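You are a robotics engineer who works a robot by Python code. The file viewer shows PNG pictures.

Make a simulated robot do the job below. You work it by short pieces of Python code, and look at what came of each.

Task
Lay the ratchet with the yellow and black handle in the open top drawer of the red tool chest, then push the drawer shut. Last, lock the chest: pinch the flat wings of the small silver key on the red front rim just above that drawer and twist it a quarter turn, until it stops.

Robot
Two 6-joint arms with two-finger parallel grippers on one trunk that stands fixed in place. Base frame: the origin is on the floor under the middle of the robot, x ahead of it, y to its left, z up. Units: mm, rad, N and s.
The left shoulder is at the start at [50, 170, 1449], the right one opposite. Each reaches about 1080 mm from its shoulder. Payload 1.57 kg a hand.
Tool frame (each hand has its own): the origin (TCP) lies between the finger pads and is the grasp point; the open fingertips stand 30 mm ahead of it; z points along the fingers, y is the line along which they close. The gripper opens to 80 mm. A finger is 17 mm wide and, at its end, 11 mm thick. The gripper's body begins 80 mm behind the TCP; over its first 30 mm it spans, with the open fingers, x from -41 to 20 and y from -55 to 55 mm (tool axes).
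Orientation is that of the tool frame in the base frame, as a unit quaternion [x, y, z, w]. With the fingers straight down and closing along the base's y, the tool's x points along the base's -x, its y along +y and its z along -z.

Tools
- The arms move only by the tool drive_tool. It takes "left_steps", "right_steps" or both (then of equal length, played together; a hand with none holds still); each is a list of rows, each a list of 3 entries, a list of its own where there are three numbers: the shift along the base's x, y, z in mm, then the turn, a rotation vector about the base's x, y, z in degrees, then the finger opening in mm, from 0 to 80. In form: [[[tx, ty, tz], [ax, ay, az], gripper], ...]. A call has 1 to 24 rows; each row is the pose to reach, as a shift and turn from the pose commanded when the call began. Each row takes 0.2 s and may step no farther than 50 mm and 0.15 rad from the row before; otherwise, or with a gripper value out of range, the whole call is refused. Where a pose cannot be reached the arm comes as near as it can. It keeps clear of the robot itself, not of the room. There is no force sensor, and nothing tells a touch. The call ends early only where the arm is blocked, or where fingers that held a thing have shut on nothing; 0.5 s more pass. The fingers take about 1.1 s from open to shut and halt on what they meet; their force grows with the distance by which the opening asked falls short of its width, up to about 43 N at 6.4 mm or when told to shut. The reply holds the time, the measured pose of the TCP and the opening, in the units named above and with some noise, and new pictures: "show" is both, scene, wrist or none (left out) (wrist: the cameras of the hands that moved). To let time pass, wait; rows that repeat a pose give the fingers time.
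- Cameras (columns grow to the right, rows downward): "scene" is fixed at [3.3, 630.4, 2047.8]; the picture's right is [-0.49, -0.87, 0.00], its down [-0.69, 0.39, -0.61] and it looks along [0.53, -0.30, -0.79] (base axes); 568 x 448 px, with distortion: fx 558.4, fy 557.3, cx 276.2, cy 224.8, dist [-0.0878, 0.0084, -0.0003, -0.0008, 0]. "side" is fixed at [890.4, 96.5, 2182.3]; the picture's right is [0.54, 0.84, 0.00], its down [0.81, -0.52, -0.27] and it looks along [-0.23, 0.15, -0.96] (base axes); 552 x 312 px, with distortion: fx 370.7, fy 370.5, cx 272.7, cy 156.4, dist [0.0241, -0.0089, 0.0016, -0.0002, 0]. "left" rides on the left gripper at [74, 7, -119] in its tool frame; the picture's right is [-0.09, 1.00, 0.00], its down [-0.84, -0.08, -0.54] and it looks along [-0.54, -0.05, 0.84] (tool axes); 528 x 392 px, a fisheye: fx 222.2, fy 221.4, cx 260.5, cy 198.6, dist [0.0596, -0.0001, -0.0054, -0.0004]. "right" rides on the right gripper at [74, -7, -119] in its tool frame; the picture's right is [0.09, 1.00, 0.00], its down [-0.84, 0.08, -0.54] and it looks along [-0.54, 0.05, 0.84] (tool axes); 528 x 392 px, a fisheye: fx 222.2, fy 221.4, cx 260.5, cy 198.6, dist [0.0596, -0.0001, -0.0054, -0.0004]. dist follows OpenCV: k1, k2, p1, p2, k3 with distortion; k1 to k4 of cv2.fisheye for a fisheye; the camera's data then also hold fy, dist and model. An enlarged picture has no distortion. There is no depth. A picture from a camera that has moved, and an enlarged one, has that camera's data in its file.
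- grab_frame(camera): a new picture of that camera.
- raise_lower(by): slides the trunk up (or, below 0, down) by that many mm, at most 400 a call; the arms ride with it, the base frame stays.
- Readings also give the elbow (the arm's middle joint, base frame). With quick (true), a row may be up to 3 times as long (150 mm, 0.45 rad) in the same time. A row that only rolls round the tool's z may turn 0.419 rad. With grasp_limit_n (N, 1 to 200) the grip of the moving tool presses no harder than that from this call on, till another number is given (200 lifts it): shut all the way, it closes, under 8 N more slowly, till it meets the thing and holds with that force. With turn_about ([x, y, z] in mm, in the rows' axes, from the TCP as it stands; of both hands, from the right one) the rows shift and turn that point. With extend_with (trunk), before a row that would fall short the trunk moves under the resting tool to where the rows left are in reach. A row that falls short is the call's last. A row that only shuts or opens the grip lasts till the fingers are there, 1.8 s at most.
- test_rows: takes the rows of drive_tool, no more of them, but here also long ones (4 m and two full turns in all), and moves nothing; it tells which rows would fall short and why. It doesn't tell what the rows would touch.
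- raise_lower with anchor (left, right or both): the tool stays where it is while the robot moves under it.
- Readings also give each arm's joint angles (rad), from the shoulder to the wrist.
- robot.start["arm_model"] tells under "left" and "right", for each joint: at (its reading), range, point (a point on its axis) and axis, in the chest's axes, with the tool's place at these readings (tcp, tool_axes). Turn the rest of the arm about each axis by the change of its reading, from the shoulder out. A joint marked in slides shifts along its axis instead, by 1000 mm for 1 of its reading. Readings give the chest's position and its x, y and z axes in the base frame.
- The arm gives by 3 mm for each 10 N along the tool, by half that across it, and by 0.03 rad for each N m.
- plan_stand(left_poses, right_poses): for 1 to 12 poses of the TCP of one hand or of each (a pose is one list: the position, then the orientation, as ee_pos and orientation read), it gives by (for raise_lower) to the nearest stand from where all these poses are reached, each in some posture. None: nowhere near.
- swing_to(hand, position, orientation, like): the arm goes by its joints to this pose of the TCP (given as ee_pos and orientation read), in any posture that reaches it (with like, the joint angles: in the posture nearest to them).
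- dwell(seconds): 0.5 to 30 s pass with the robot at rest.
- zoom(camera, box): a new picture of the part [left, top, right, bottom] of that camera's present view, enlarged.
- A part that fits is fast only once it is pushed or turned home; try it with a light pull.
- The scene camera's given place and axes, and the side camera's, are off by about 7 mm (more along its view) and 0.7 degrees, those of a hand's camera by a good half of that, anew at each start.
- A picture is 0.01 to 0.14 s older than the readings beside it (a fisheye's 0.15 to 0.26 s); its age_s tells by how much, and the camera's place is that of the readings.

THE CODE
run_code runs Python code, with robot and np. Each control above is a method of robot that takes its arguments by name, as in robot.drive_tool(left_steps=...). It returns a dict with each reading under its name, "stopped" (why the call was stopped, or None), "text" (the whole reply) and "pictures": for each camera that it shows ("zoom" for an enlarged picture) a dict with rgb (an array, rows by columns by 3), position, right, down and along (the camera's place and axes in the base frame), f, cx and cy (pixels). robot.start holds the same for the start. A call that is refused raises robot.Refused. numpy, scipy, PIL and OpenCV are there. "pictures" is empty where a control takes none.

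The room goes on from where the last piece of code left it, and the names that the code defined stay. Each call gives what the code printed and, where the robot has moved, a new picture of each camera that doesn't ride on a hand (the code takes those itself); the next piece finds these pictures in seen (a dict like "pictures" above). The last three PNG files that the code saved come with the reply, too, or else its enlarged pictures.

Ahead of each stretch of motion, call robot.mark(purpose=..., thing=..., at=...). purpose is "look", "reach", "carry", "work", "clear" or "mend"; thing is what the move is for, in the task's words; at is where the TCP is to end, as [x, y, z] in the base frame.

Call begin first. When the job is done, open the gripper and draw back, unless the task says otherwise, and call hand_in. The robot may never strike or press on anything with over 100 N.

Request:
begin()

```text
The code runs in /workdir/runs/start0.
time: 0.0
left_ee_pos: [793.6, 170.2, 1227.5]
left_orientation: [0.001, 1.0, 0.0, -0.001]
left_opening: 80.2
left_joint angles: [0.0, 0.0, 0.147, 0.195, 0.0, -1.571, 0.0]
left_elbow: [692.7, 171.2, 1449.1]
right_ee_pos: [793.3, -170.3, 1227.6]
right_orientation: [0.0, 1.0, 0.0, -0.001]
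right_opening: 80.1
right_joint angles: [0.0, 0.0, 0.154, 0.188, 0.0, -1.571, 0.0]
right_elbow: [695.3, -169.5, 1447.1]
trunk travel left (down, up): [-954.0, 16.0]
chest position: [1.8, -0.0, 1448.5]
chest axes: [[1.0, 0.0, -0.0009], [0.0, 1.0, 0.0], [0.0009, 0.0, 1.0]]
at 0 s; pictures: scene, side
```

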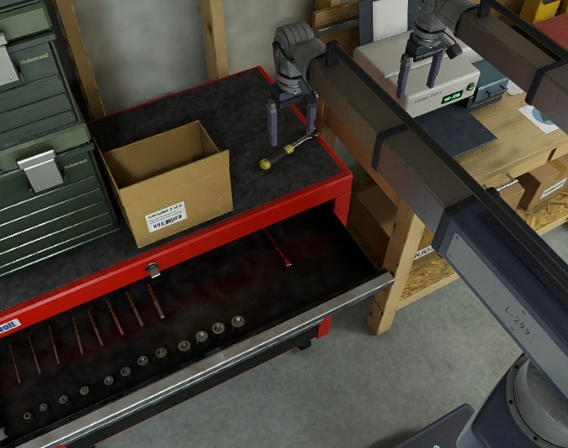

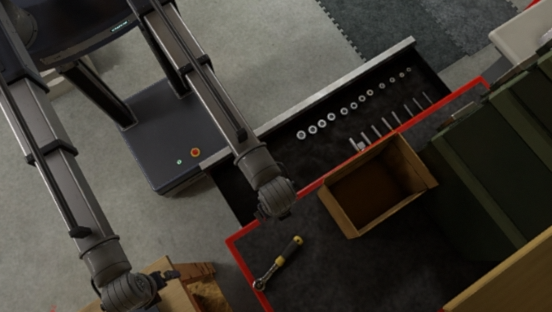

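```python
import json
print(robot.start.keys())
print(robot.start['arm_model'])
for k,v in robot.start['pictures'].items():
    print(k, {a:(b if a!='rgb' else b.shape) for a,b in v.items()})
from PIL import Image
def save(p,name,s=1):
    im=Image.fromarray(p['rgb'])
    if s!=1: im=im.resize((int(im.width*s),int(im.height*s)),Image.LANCZOS)
    im.save(name)
r=robot.zoom(camera='scene',box=[235,100,345,200]); z1=r['pictures']['zoom']; print({a:(b if a!='rgb' else b.shape) for a,b in z1.items()})
r=robot.zoom(camera='side',box=[230,215,330,305]); z2=r['pictures']['zoom']
r=robot.zoom(camera='scene',box=[115,235,195,305]); z3=r['pictures']['zoom']
save(z1,'a.png');save(z2,'b.png');save(z3,'c.png')
```

```text
dict_keys(['stopped', 'text', 'time', 'left_ee_pos', 'left_orientation', 'left_opening', 'left_joint angles', 'left_elbow', 'right_ee_pos', 'right_orientation', 'right_opening', 'right_joint angles', 'right_elbow', 'trunk travel left (down, up)', 'chest position', 'chest axes', 'pictures', 'arm_model'])
{'left': {'at': [0.0, 0.0, 0.14713, 0.1953, 0.0, -1.5708, 0.0], 'range': [[-1.8675, 1.8675], [0.0, 0.0], [0.0, 0.24435], [0.0, 0.24435], [-2.86234, 2.86234], [-2.00713, 2.00713], [-3.00197, 3.00197]], 'point': [[48.8, 170.0, -109.3], [48.7, 170.0, 0.7], [475.9, 170.0, 1.1], [691.2, 170.0, 1.3], [691.2, 170.0, 1.3], [791.2, 170.0, 1.4], [791.3, 170.0, -63.6]], 'axis': [[-0.0009, 0.0, 1.0], [0.0, 0.0, 0.0], [1.0, 0.0, 0.0009], [1.0, 0.0, 0.0009], [-1.0, 0.0, -0.0009], [0.0, -1.0, -0.0001], [-0.0009, -0.0001, 1.0]], 'slides': [False, False, True, True, False, False, False], 'tcp': [791.4, 170.0, -218.6], 'tool_axes': [[-1.0, 0.0, -0.0009], [0.0, 1.0, 0.0001], [0.0009, 0.0001, -1.0]]}, 'right': {'at': [0.0, 0.0, 0.15324, 0.18919, 0.0, -1.5708, 0.0], 'range': [[-1.8675,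 1.8675], [0.0, 0.0], [0.0, 0.24435], [0.0, 0.24435], [-2.86234, 2.86234], [-2.00713, 2.00713], [-3.00197, 3.00197]], 'point': [[48.8, -170.0, -109.3], [48.7, -170.0, 0.7], [482.0, -170.0, 1.1], [691.2, -170.0, 1.3], [691.2, -170.0, 1.3], [791.2, -170.0, 1.4], [791.3, -170.0, -63.6]], 'axis': [[0.0009, 0.0, -1.0], [0.0, 0.0, 0.0], [1.0, 0.0, 0.0009], [1.0, 0.0, 0.0009], [1.0, 0.0, 0.0009], [0.0, -1.0, 0.0], [0.0009, 0.0, -1.0]], 'slides': [False, False, True, True, False, False, False], 'tcp': [791.4, -170.0, -218.6], 'tool_axes': [[-1.0, 0.0001, -0.0009], [0.0001, 1.0, 0.0], [0.0009, 0.0, -1.0]]}}
scene {'position': array([   3.3,  630.4, 2047.8]), 'right': array([-0.4902, -0.8716,  0.    ]), 'down': array([-0.6904,  0.3883, -0.6104]), 'along': array([ 0.532 , -0.2992, -0.7921]), 'f': 558.4, 'cx': 276.2, 'cy': 224.8, 'fy': 557.3, 'dist': array([-0.0878,  0.0084, -0.0003, -0.0008,  0.    ]), 'model': 'radial', 'age_s': 0.055, 'rgb': (448, 568, 3)}
right {'position': array([ 719.6, -176.5, 1345.7]), 'right': array([-0.0924,  0.9958, -0.0012]), 'down': array([0.8375, 0.0783, 0.5408]), 'along': array([ 0.5385,  0.0489, -0.8412]), 'f': 222.2, 'cx': 260.5, 'cy': 198.6, 'fy': 221.4, 'dist': array([ 0.0596, -0.0001, -0.0054, -0.0004]), 'model': 'fisheye', 'age_s': 0.229, 'rgb': (392, 528, 3)}
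left {'position': array([ 720.7,  178.2, 1345.3]), 'right': array([ 9.140e-02,  9.959e-01, -6.000e-04]), 'down': array([ 0.8367, -0.0764,  0.5423]), 'along': array([ 0.54  , -0.0502, -0.8402]), 'f': 222.2, 'cx': 260.5, 'cy': 198.6, 'fy': 221.4, 'dist': array([ 0.0596, -0.0001, -0.0054, -0.0004]), 'model': 'fisheye', 'age_s': 0.205, 'rgb': (392, 528, 3)}
side {'position': array([ 890.4,   96.5, 2182.3]), 'right': array([0.5419, 0.8405, 0.    ]), 'down': array([ 0.8091, -0.5216, -0.2707]), 'along': array([-0.2275,  0.1467, -0.9627]), 'f': 370.7, 'cx': 272.7, 'cy': 156.4, 'fy': 370.5, 'dist': array([ 0.0241, -0.0089,  0.0016, -0.0002,  0.    ]), 'model': 'radial', 'age_s': 0.03, 'rgb': (312, 552, 3)}
{'position': array([   3.3,  630.4, 2047.8]), 'right': array([-0.4902, -0.8716,  0.    ]), 'down': array([-0.6904,  0.3883, -0.6104]), 'along': array([ 0.532 , -0.2992, -0.7921]), 'f': 2472.4, 'cx': 222.3, 'cy': 556.7, 'age_s': 0.055, 'rgb': (447, 568, 3)}
at 0 s; pictures: a.png, b.png, c.png
```

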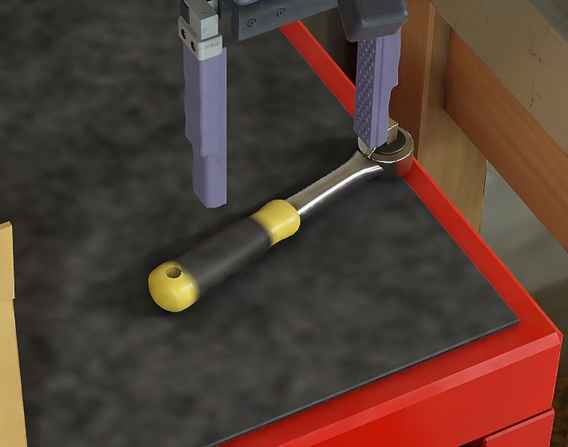

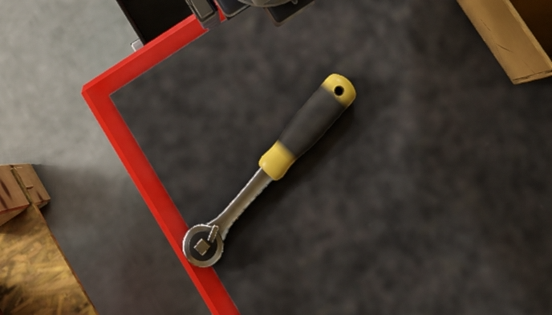

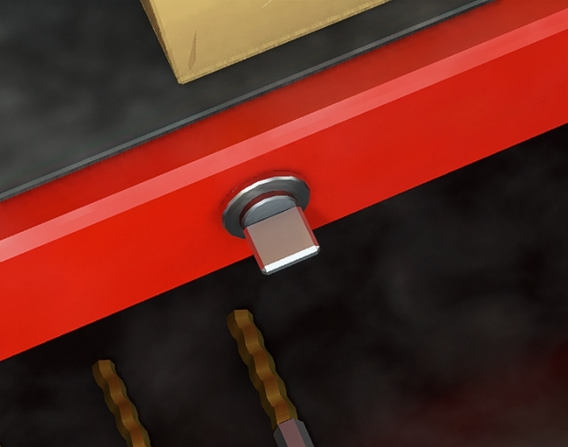

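```python
import cv2
from scipy.spatial.transform import Rotation as Rot
def ray(p,u,v):
    m=p.get('model')
    if m=='radial':
        K=np.array([[p['f'],0,p['cx']],[0,p['fy'],p['cy']],[0,0,1]])
        x,y=cv2.undistortPoints(np.array([[[u,v]]],float),K,np.array(p['dist'],float))[0,0]
    elif m=='fisheye':
        K=np.array([[p['f'],0,p['cx']],[0,p['fy'],p['cy']],[0,0,1]])
        x,y=cv2.fisheye.undistortPoints(np.array([[[u,v]]],float),K,np.array(p['dist'],float))[0,0]
    else:
        x=(u-p['cx'])/p['f']; y=(v-p['cy'])/p.get('fy',p['f'])
    d=x*np.array(p['right'])+y*np.array(p['down'])+np.array(p['along'])
    return np.array(p['position'],float),d/np.linalg.norm(d)
def proj(p,P):
    P=np.array(P,float)-p['position']
    c=np.array([P@p['right'],P@p['down'],P@p['along']])
    m=p.get('model')
    K=np.array([[p['f'],0,p['cx']],[0,p.get('fy',p['f']),p['cy']],[0,0,1]])
    if m=='radial':
        return cv2.projectPoints(c.reshape(1,1,3),np.zeros(3),np.zeros(3),K,np.array(p['dist'],float))[0][0,0]
    if m=='fisheye':
        return cv2.fisheye.projectPoints(c.reshape(1,1,3),np.zeros(3),np.zeros(3),K,np.array(p['dist'],float))[0][0,0]
    return (K@c)[:2]/c[2]
def tri(*obs):
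    A=np.zeros((3,3));b=np.zeros(3);rs=[]
    for p,u,v in obs:
        o,d=ray(p,u,v);M=np.eye(3)-np.outer(d,d);A+=M;b+=M@o;rs.append((o,M))
    X=np.linalg.solve(A,b)
    return X,[round(float(np.linalg.norm(M@(X-o))),1) for o,M in rs]
def onz(p,u,v,z):
    o,d=ray(p,u,v);return o+d*(z-o[2])/d[2]
def onplane(p,u,v,P0,n):
    o,d=ray(p,u,v);n=np.array(n,float);return o+d*((np.array(P0)-o)@n)/(d@n)
np.set_printoptions(precision=2,suppress=True)
S=robot.start['pictures']
save(S['left'],'a.png',2);save(S['scene'],'b.png',2);save(S['side'],'c.png',2)
```

```text
at 0 s; pictures: a.png, b.png, c.png
```

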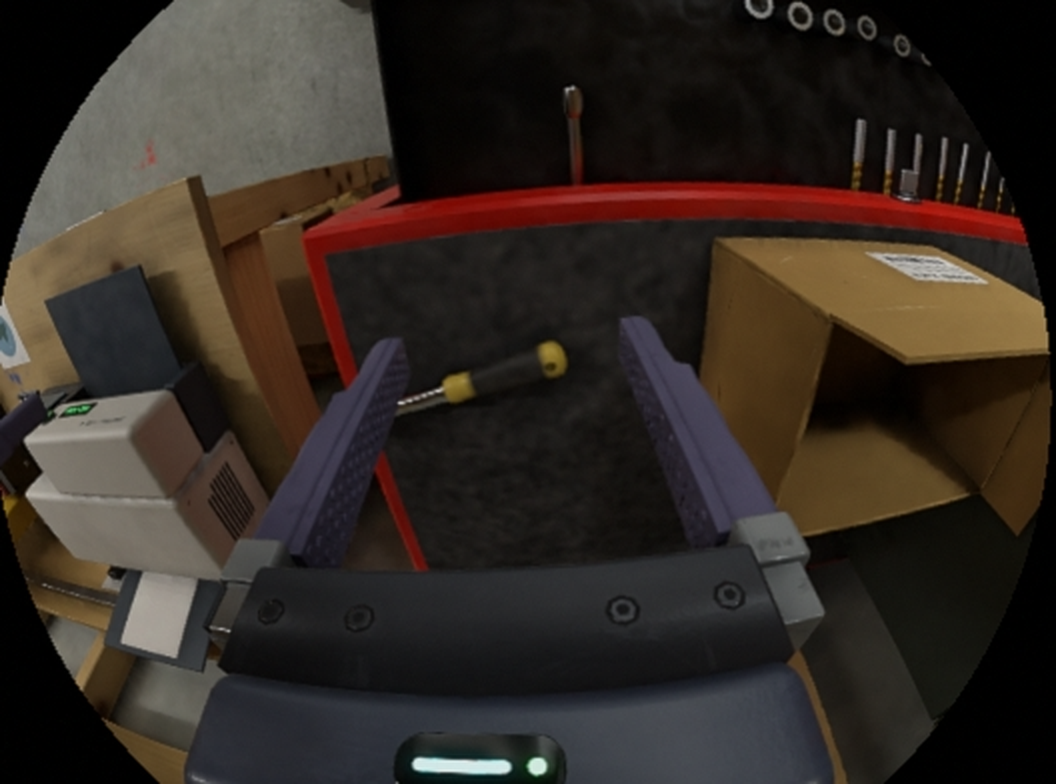

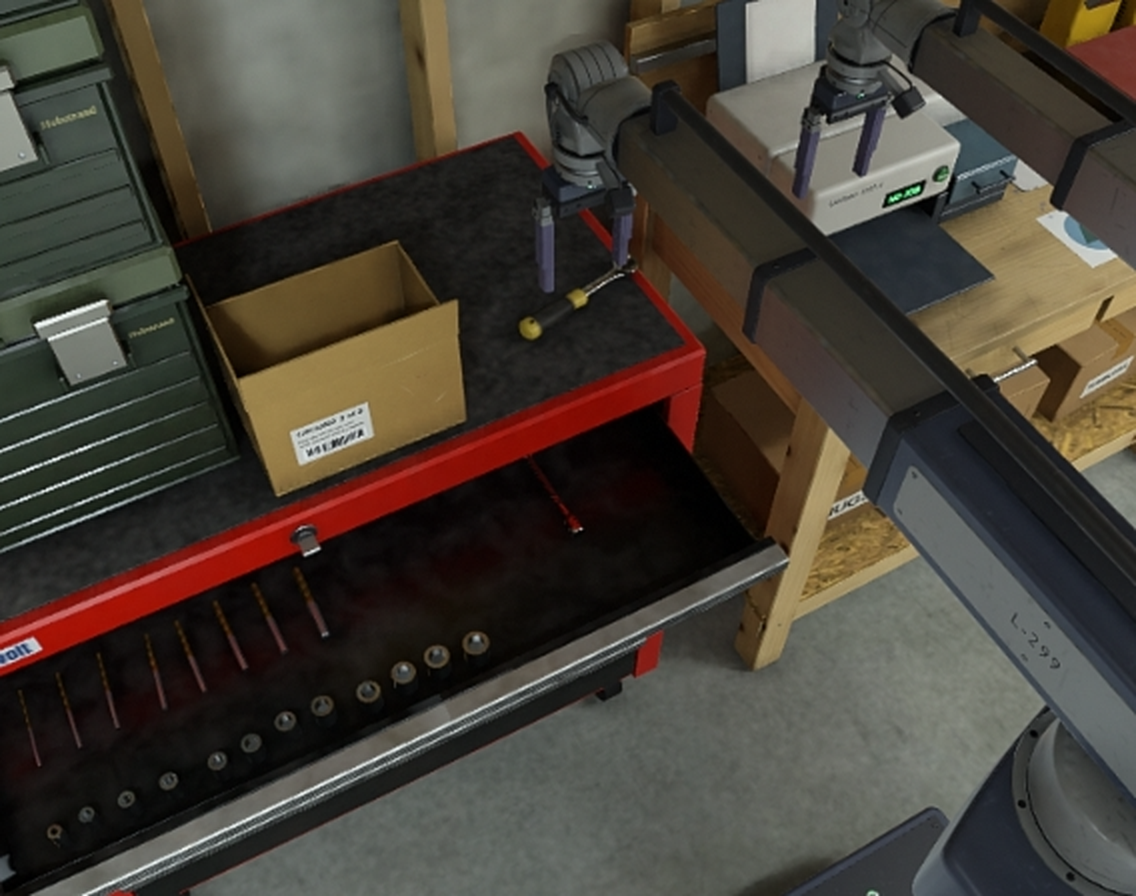

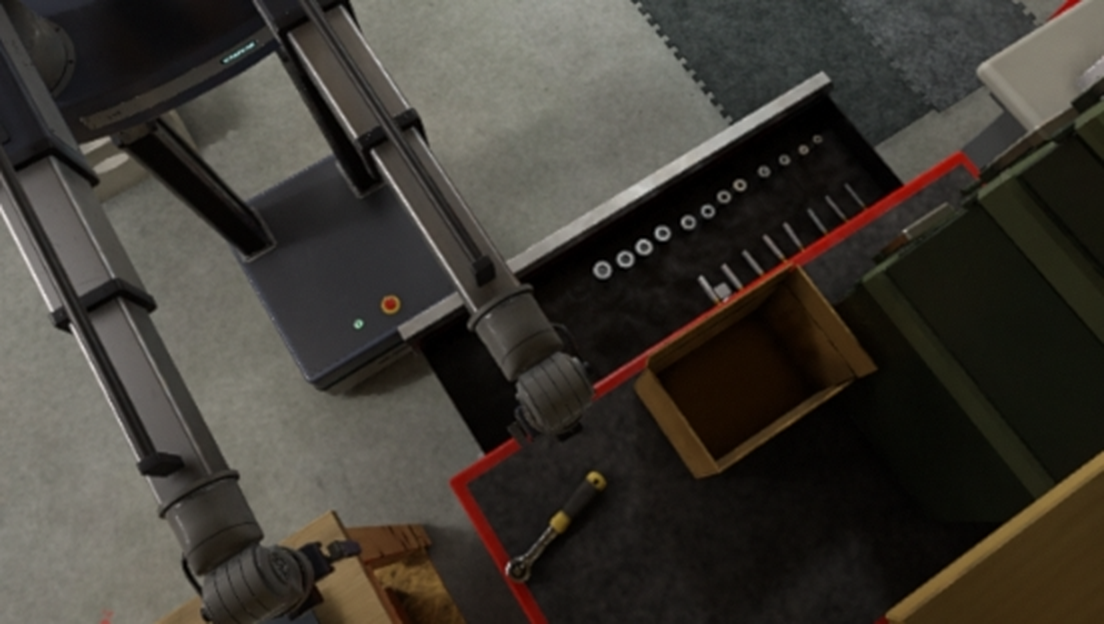

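```python
print('hole',tri((z1,174,272),(z2,339,90)))
print('corner top of chest', tri((z1,560,334),(z2,83,88)))
print('mat corner', tri((z1,519,321),(z2,110,95)))
print('collar', tri((z1,276,220),(z2,277,160)))
print('square drive', tri((z1,388,124),(z2,202,247)))
L=S['left']
print('hole3',tri((z1,174,272),(z2,339,90),(L,555/2,360/2)))
print('matcorner3', tri((z1,519,321),(z2,110,95),(L,325/2,255/2)))
r=robot.zoom(camera='side',box=[335,120,395,165]); z4=r['pictures']['zoom']
r=robot.zoom(camera='scene',box=[310,170,420,310]); z5=r['pictures']['zoom']
r=robot.zoom(camera='side',box=[185,140,285,250]); z6=r['pictures']['zoom']
save(z4,'a.png',2);save(z5,'b.png',2);save(z6,'c.png',2)
```

```text
hole (array([ 876.96,  182.7 , 1039.74]), [10.8, 10.8])
corner top of chest (array([ 753.36,   -1.95, 1005.2 ]), [9.6, 9.6])
mat corner (array([ 771.53,   14.81, 1008.04]), [10.0, 10.0])
collar (array([ 895.97,  106.04, 1026.87]), [11.9, 11.9])
square drive (array([ 920.1 ,   15.62, 1041.17]), [12.0, 12.0])
hole3 (array([ 877.78,  185.14, 1044.13]), [13.8, 8.0, 5.9])
matcorner3 (array([ 777.32,   14.17, 1007.72]), [13.1, 9.0, 9.8])
at 0 s; pictures: a.png, b.png, c.png
```

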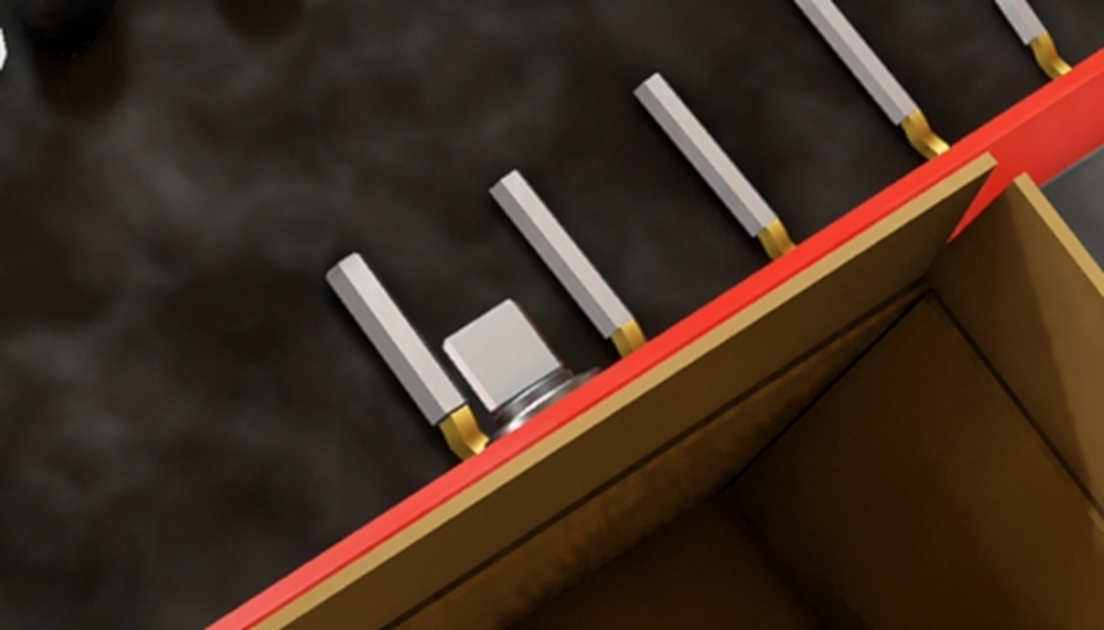

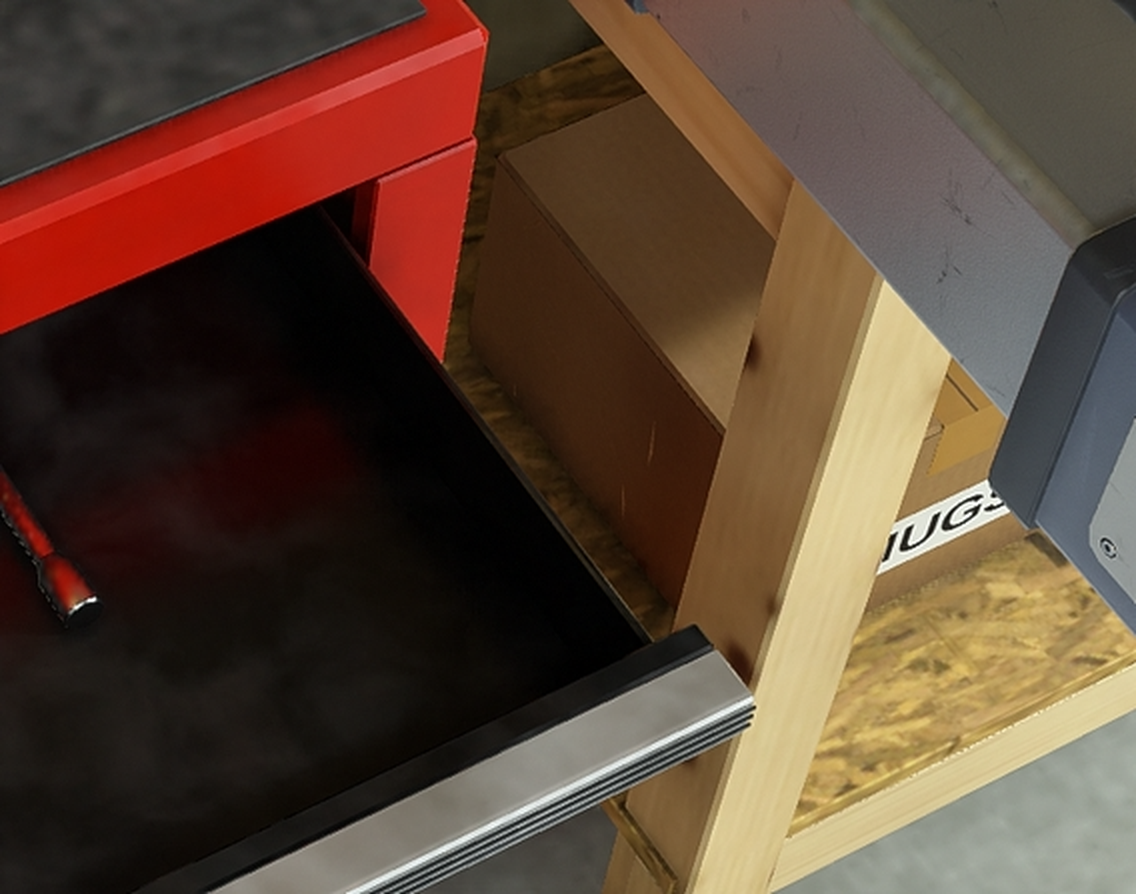

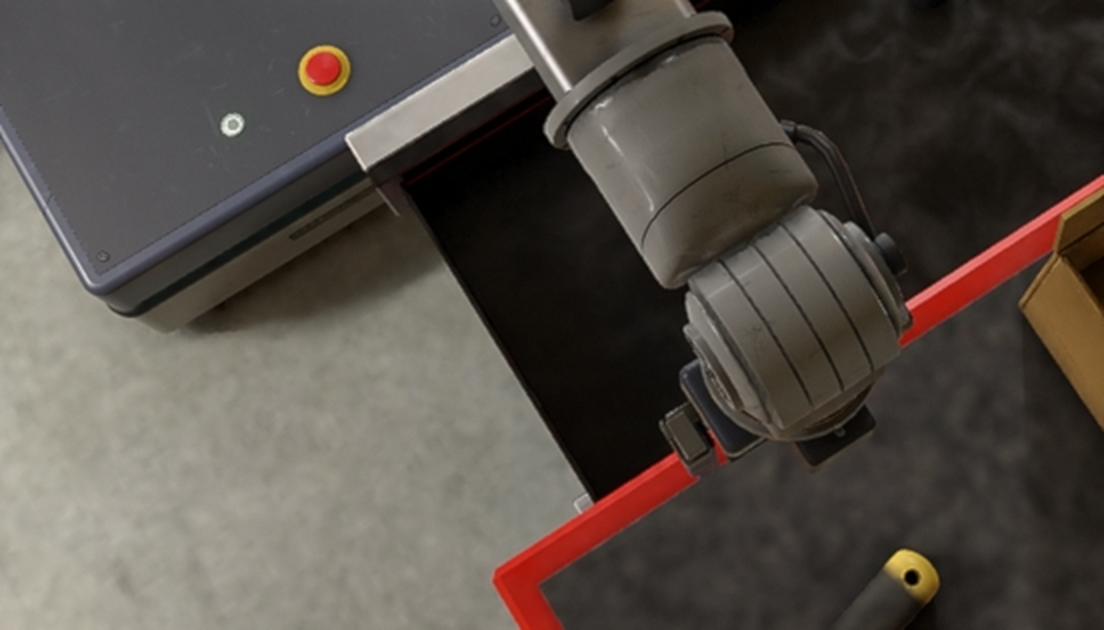

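```python
def Z(cam,box):
    return robot.zoom(camera=cam,box=box)['pictures']['zoom']
l1=Z('left',[140,90,310,220]); l2=Z('left',[410,45,500,115]); 
save(l1,'a.png',2);save(l2,'b.png',2);save(S['right'],'c.png',2)
print({a:(b if a!='rgb' else b.shape) for a,b in l1.items()})
for kw in [dict(left_steps=[[[0,0,-20],[0,0,0],80]]),dict(left_steps=[[[0,0,-200],[0,0,0],80]]),dict(left_steps=[[[0,0,-200],[0,0,0],80]],right_steps=[[[0,0,-200],[0,0,0],80]]),dict(right_steps=[[[-340,0,0],[0,0,0],80]])]:
    try:
        print(kw, robot.test_rows(**kw)['text'])
    except Exception as e: print('ERR',e)
```

```text
{'position': array([ 720.7,  178.2, 1345.3]), 'right': array([ 0.09,  1.  , -0.  ]), 'down': array([ 0.84, -0.08,  0.54]), 'along': array([ 0.54, -0.05, -0.84]), 'f': 600.1, 'cx': 382.6, 'cy': 405.3, 'age_s': 0.205, 'rgb': (528, 528, 3)}
{'left_steps': [[[0, 0, -20], [0, 0, 0], 80]]} left hand would fall short: row 1 (row 1: the arm can't take that pose from this posture; short by 20.0 mm and 0.0 rad; no clear posture reaches the last pose from here; with extend_with the robot looks for a place from which the rows are in reach)
{'left_steps': [[[0, 0, -200], [0, 0, 0], 80]]} left hand would fall short: row 1 (row 1: the arm can't take that pose from this posture; short by 200.0 mm and 0.0 rad; the last pose is in reach with the trunk moved by -200.0 mm; with extend_with the robot looks for a place from which the rows are in reach)
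{'left_steps': [[[0, 0, -200], [0, 0, 0], 80]], 'right_steps': [[[0, 0, -200], [0, 0, 0], 80]]} left hand would fall short: row 1 (row 1: the arm can't take that pose from this posture; short by 200.0 mm and 0.0 rad; the last pose is in reach with the trunk moved by -200.0 mm; with extend_with the robot looks for a place from which the rows are in reach)
right hand would fall short: row 1 (row 1: the arm can't take that pose from this posture; short by 200.0 mm and 0.0 rad; the last pose is in reach with the trunk moved by -200.0 mm; with extend_with the robot looks for a place from which the rows are in reach)
{'right_steps': [[[-340, 0, 0], [0, 0, 0], 80]]} right hand would fall short: row 1 (row 1: joint 2, 3 at its end (1 is at the shoulder); short by 6.0 mm and 0.0 rad; no clear posture reaches the last pose from here; with extend_with the robot looks for a place from which the rows are in reach)
at 0 s; pictures: scene, side, a.png, b.png, c.png
```

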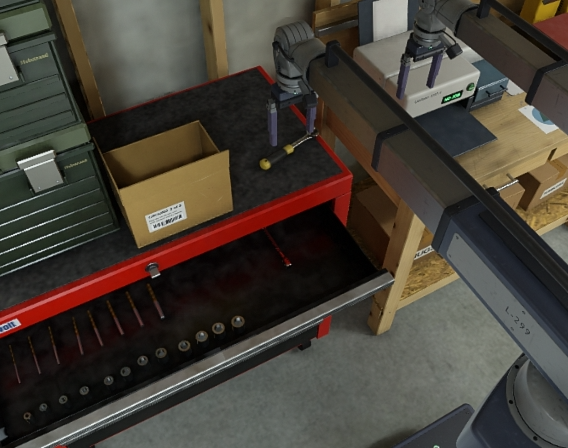

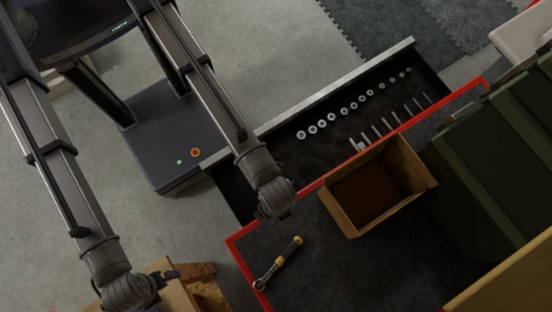

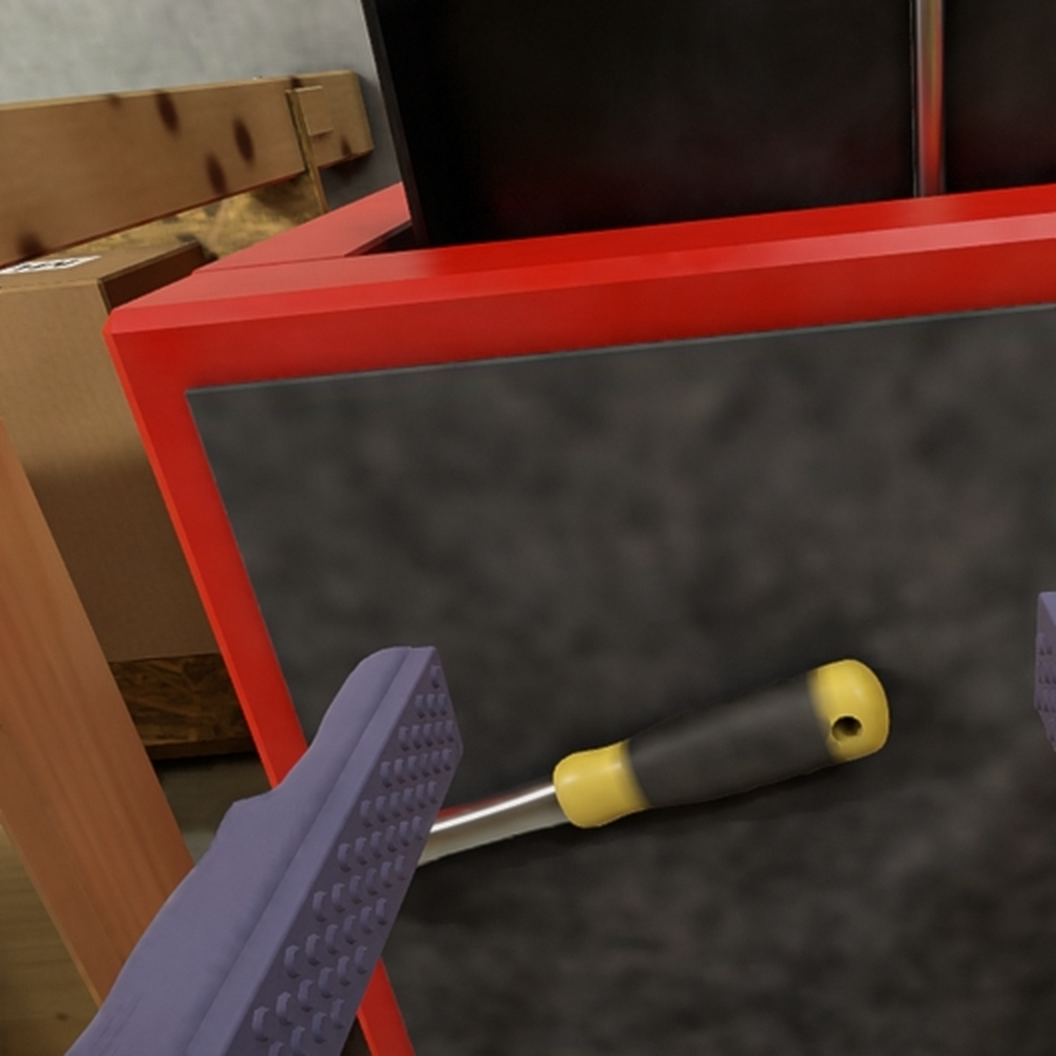

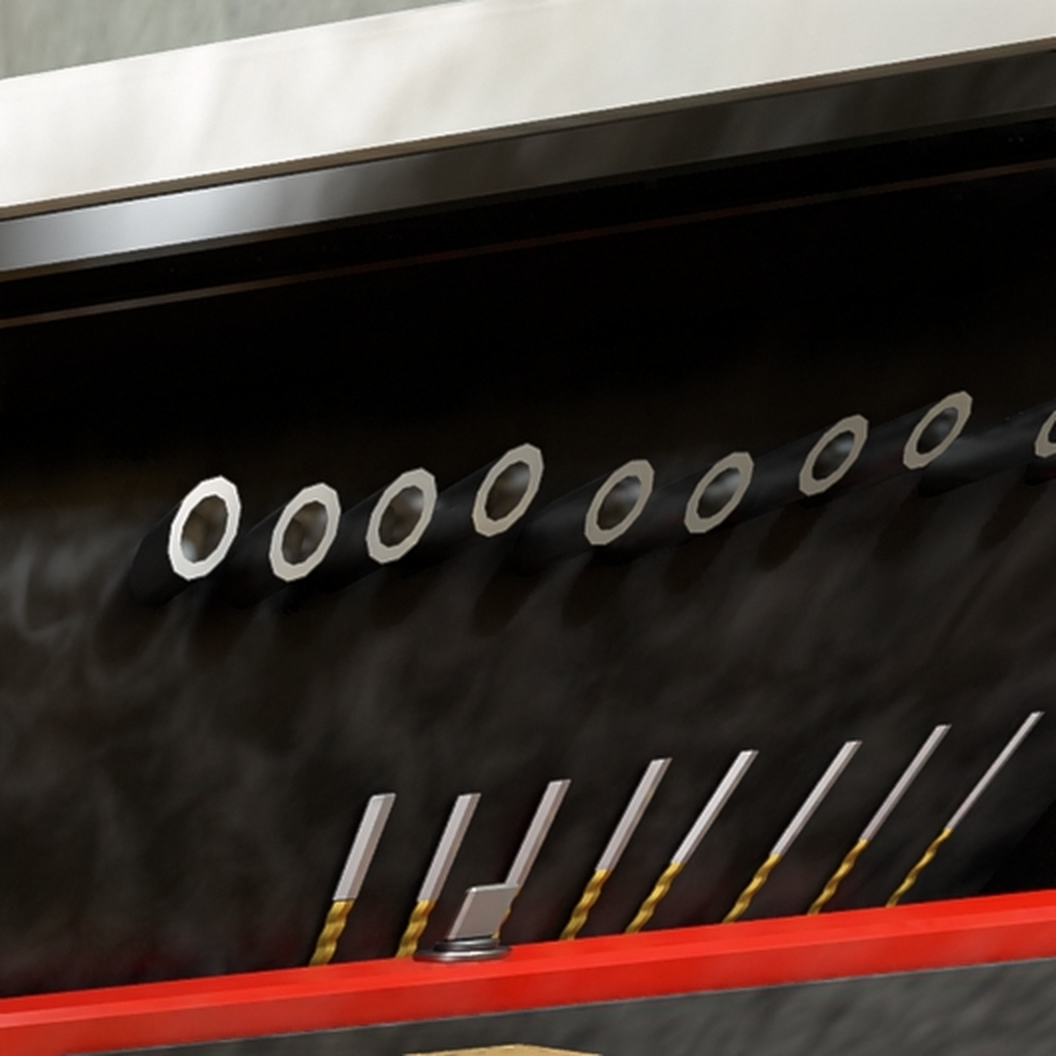

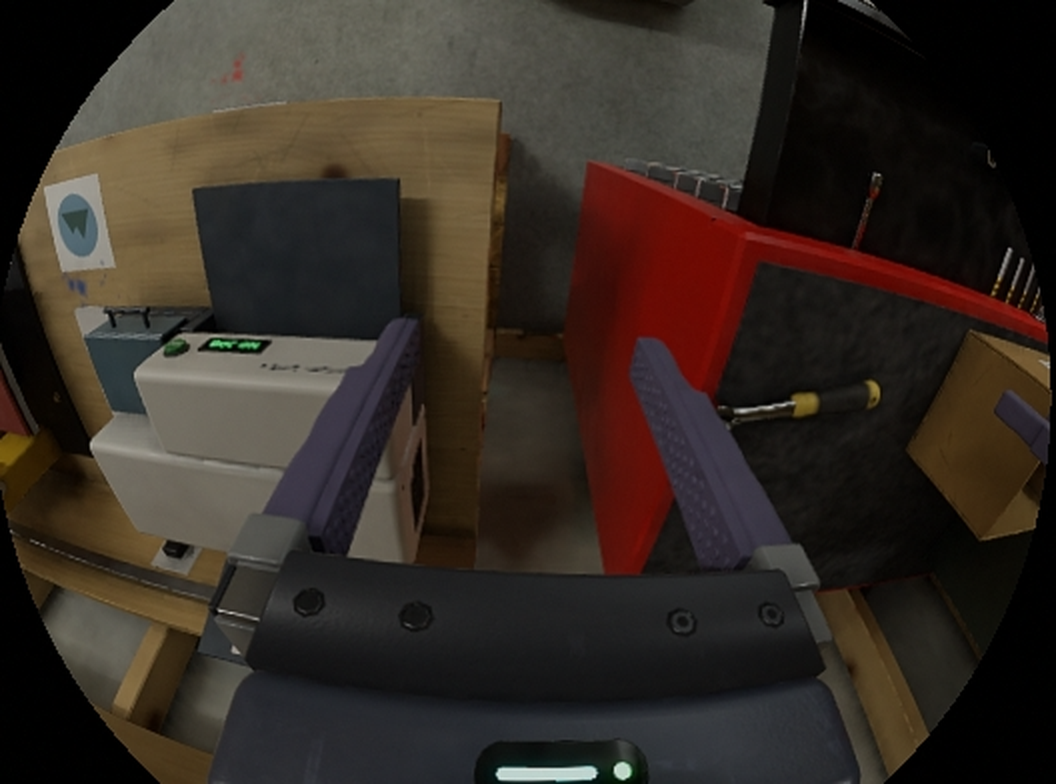

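```python
r1=Z('right',[350,100,450,220]); s1=Z('scene',[130,260,270,370]); d1=Z('side',[285,60,425,150])
save(r1,'a.png',2);save(s1,'b.png',2);save(d1,'c.png',2)
```

```text
at 0 s; pictures: a.png, b.png, c.png
```

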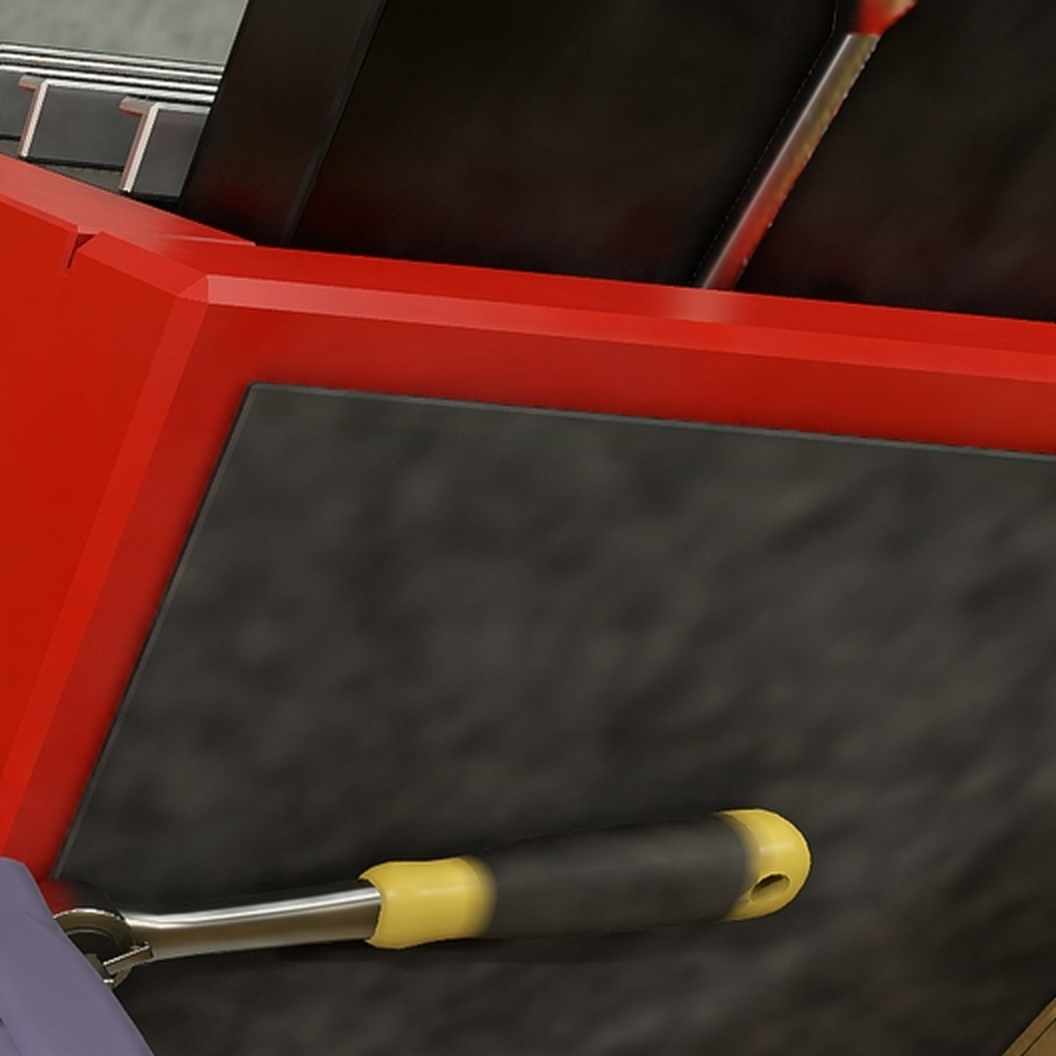

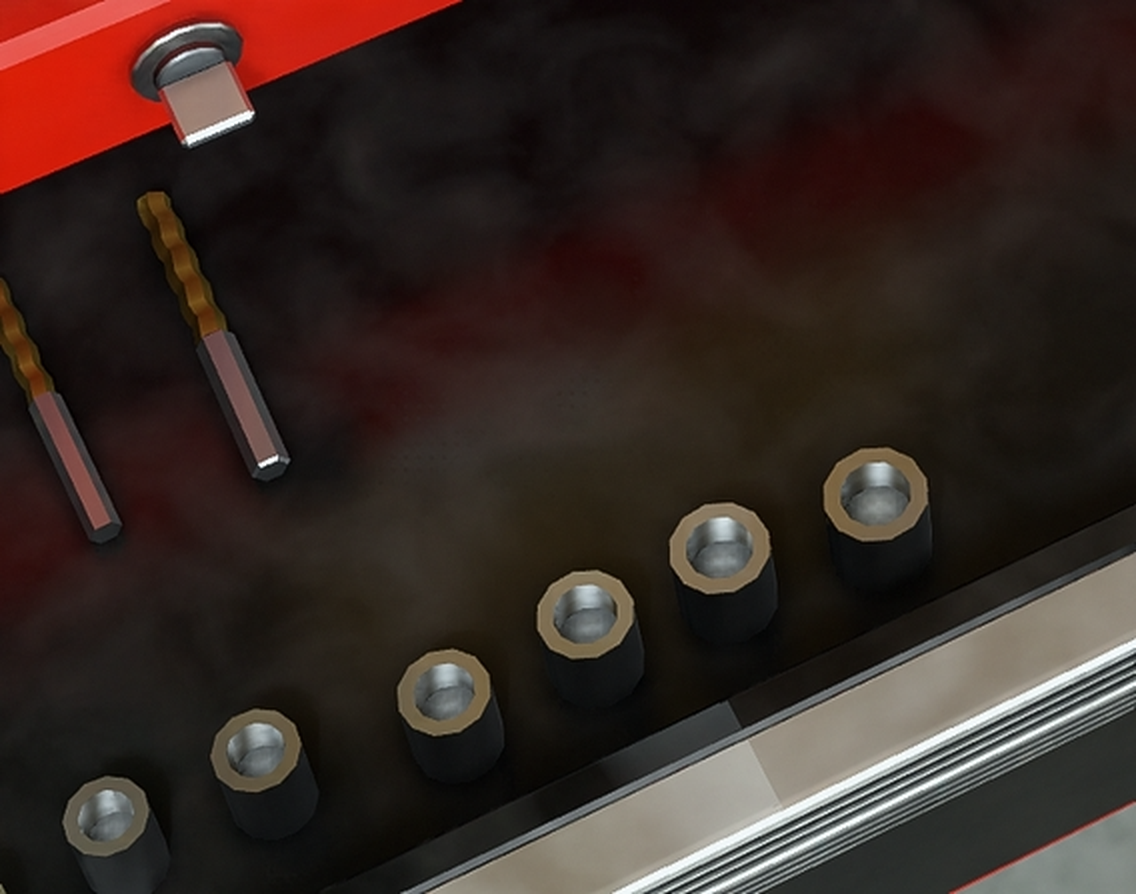

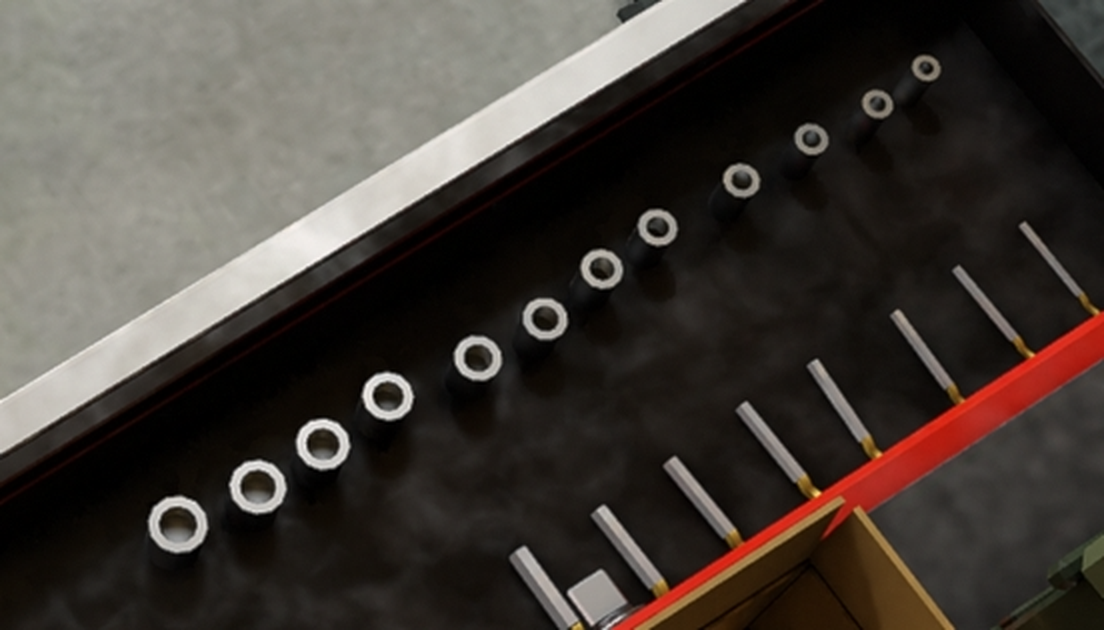

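```python
s2=Z('scene',[380,40,480,120]); s3=Z('scene',[400,90,540,200]); r2=Z('right',[90,40,300,190])
save(s2,'a.png',2);save(s3,'b.png',2);save(r2,'c.png',2)
```

```text
at 0 s; pictures: a.png, b.png, c.png
```

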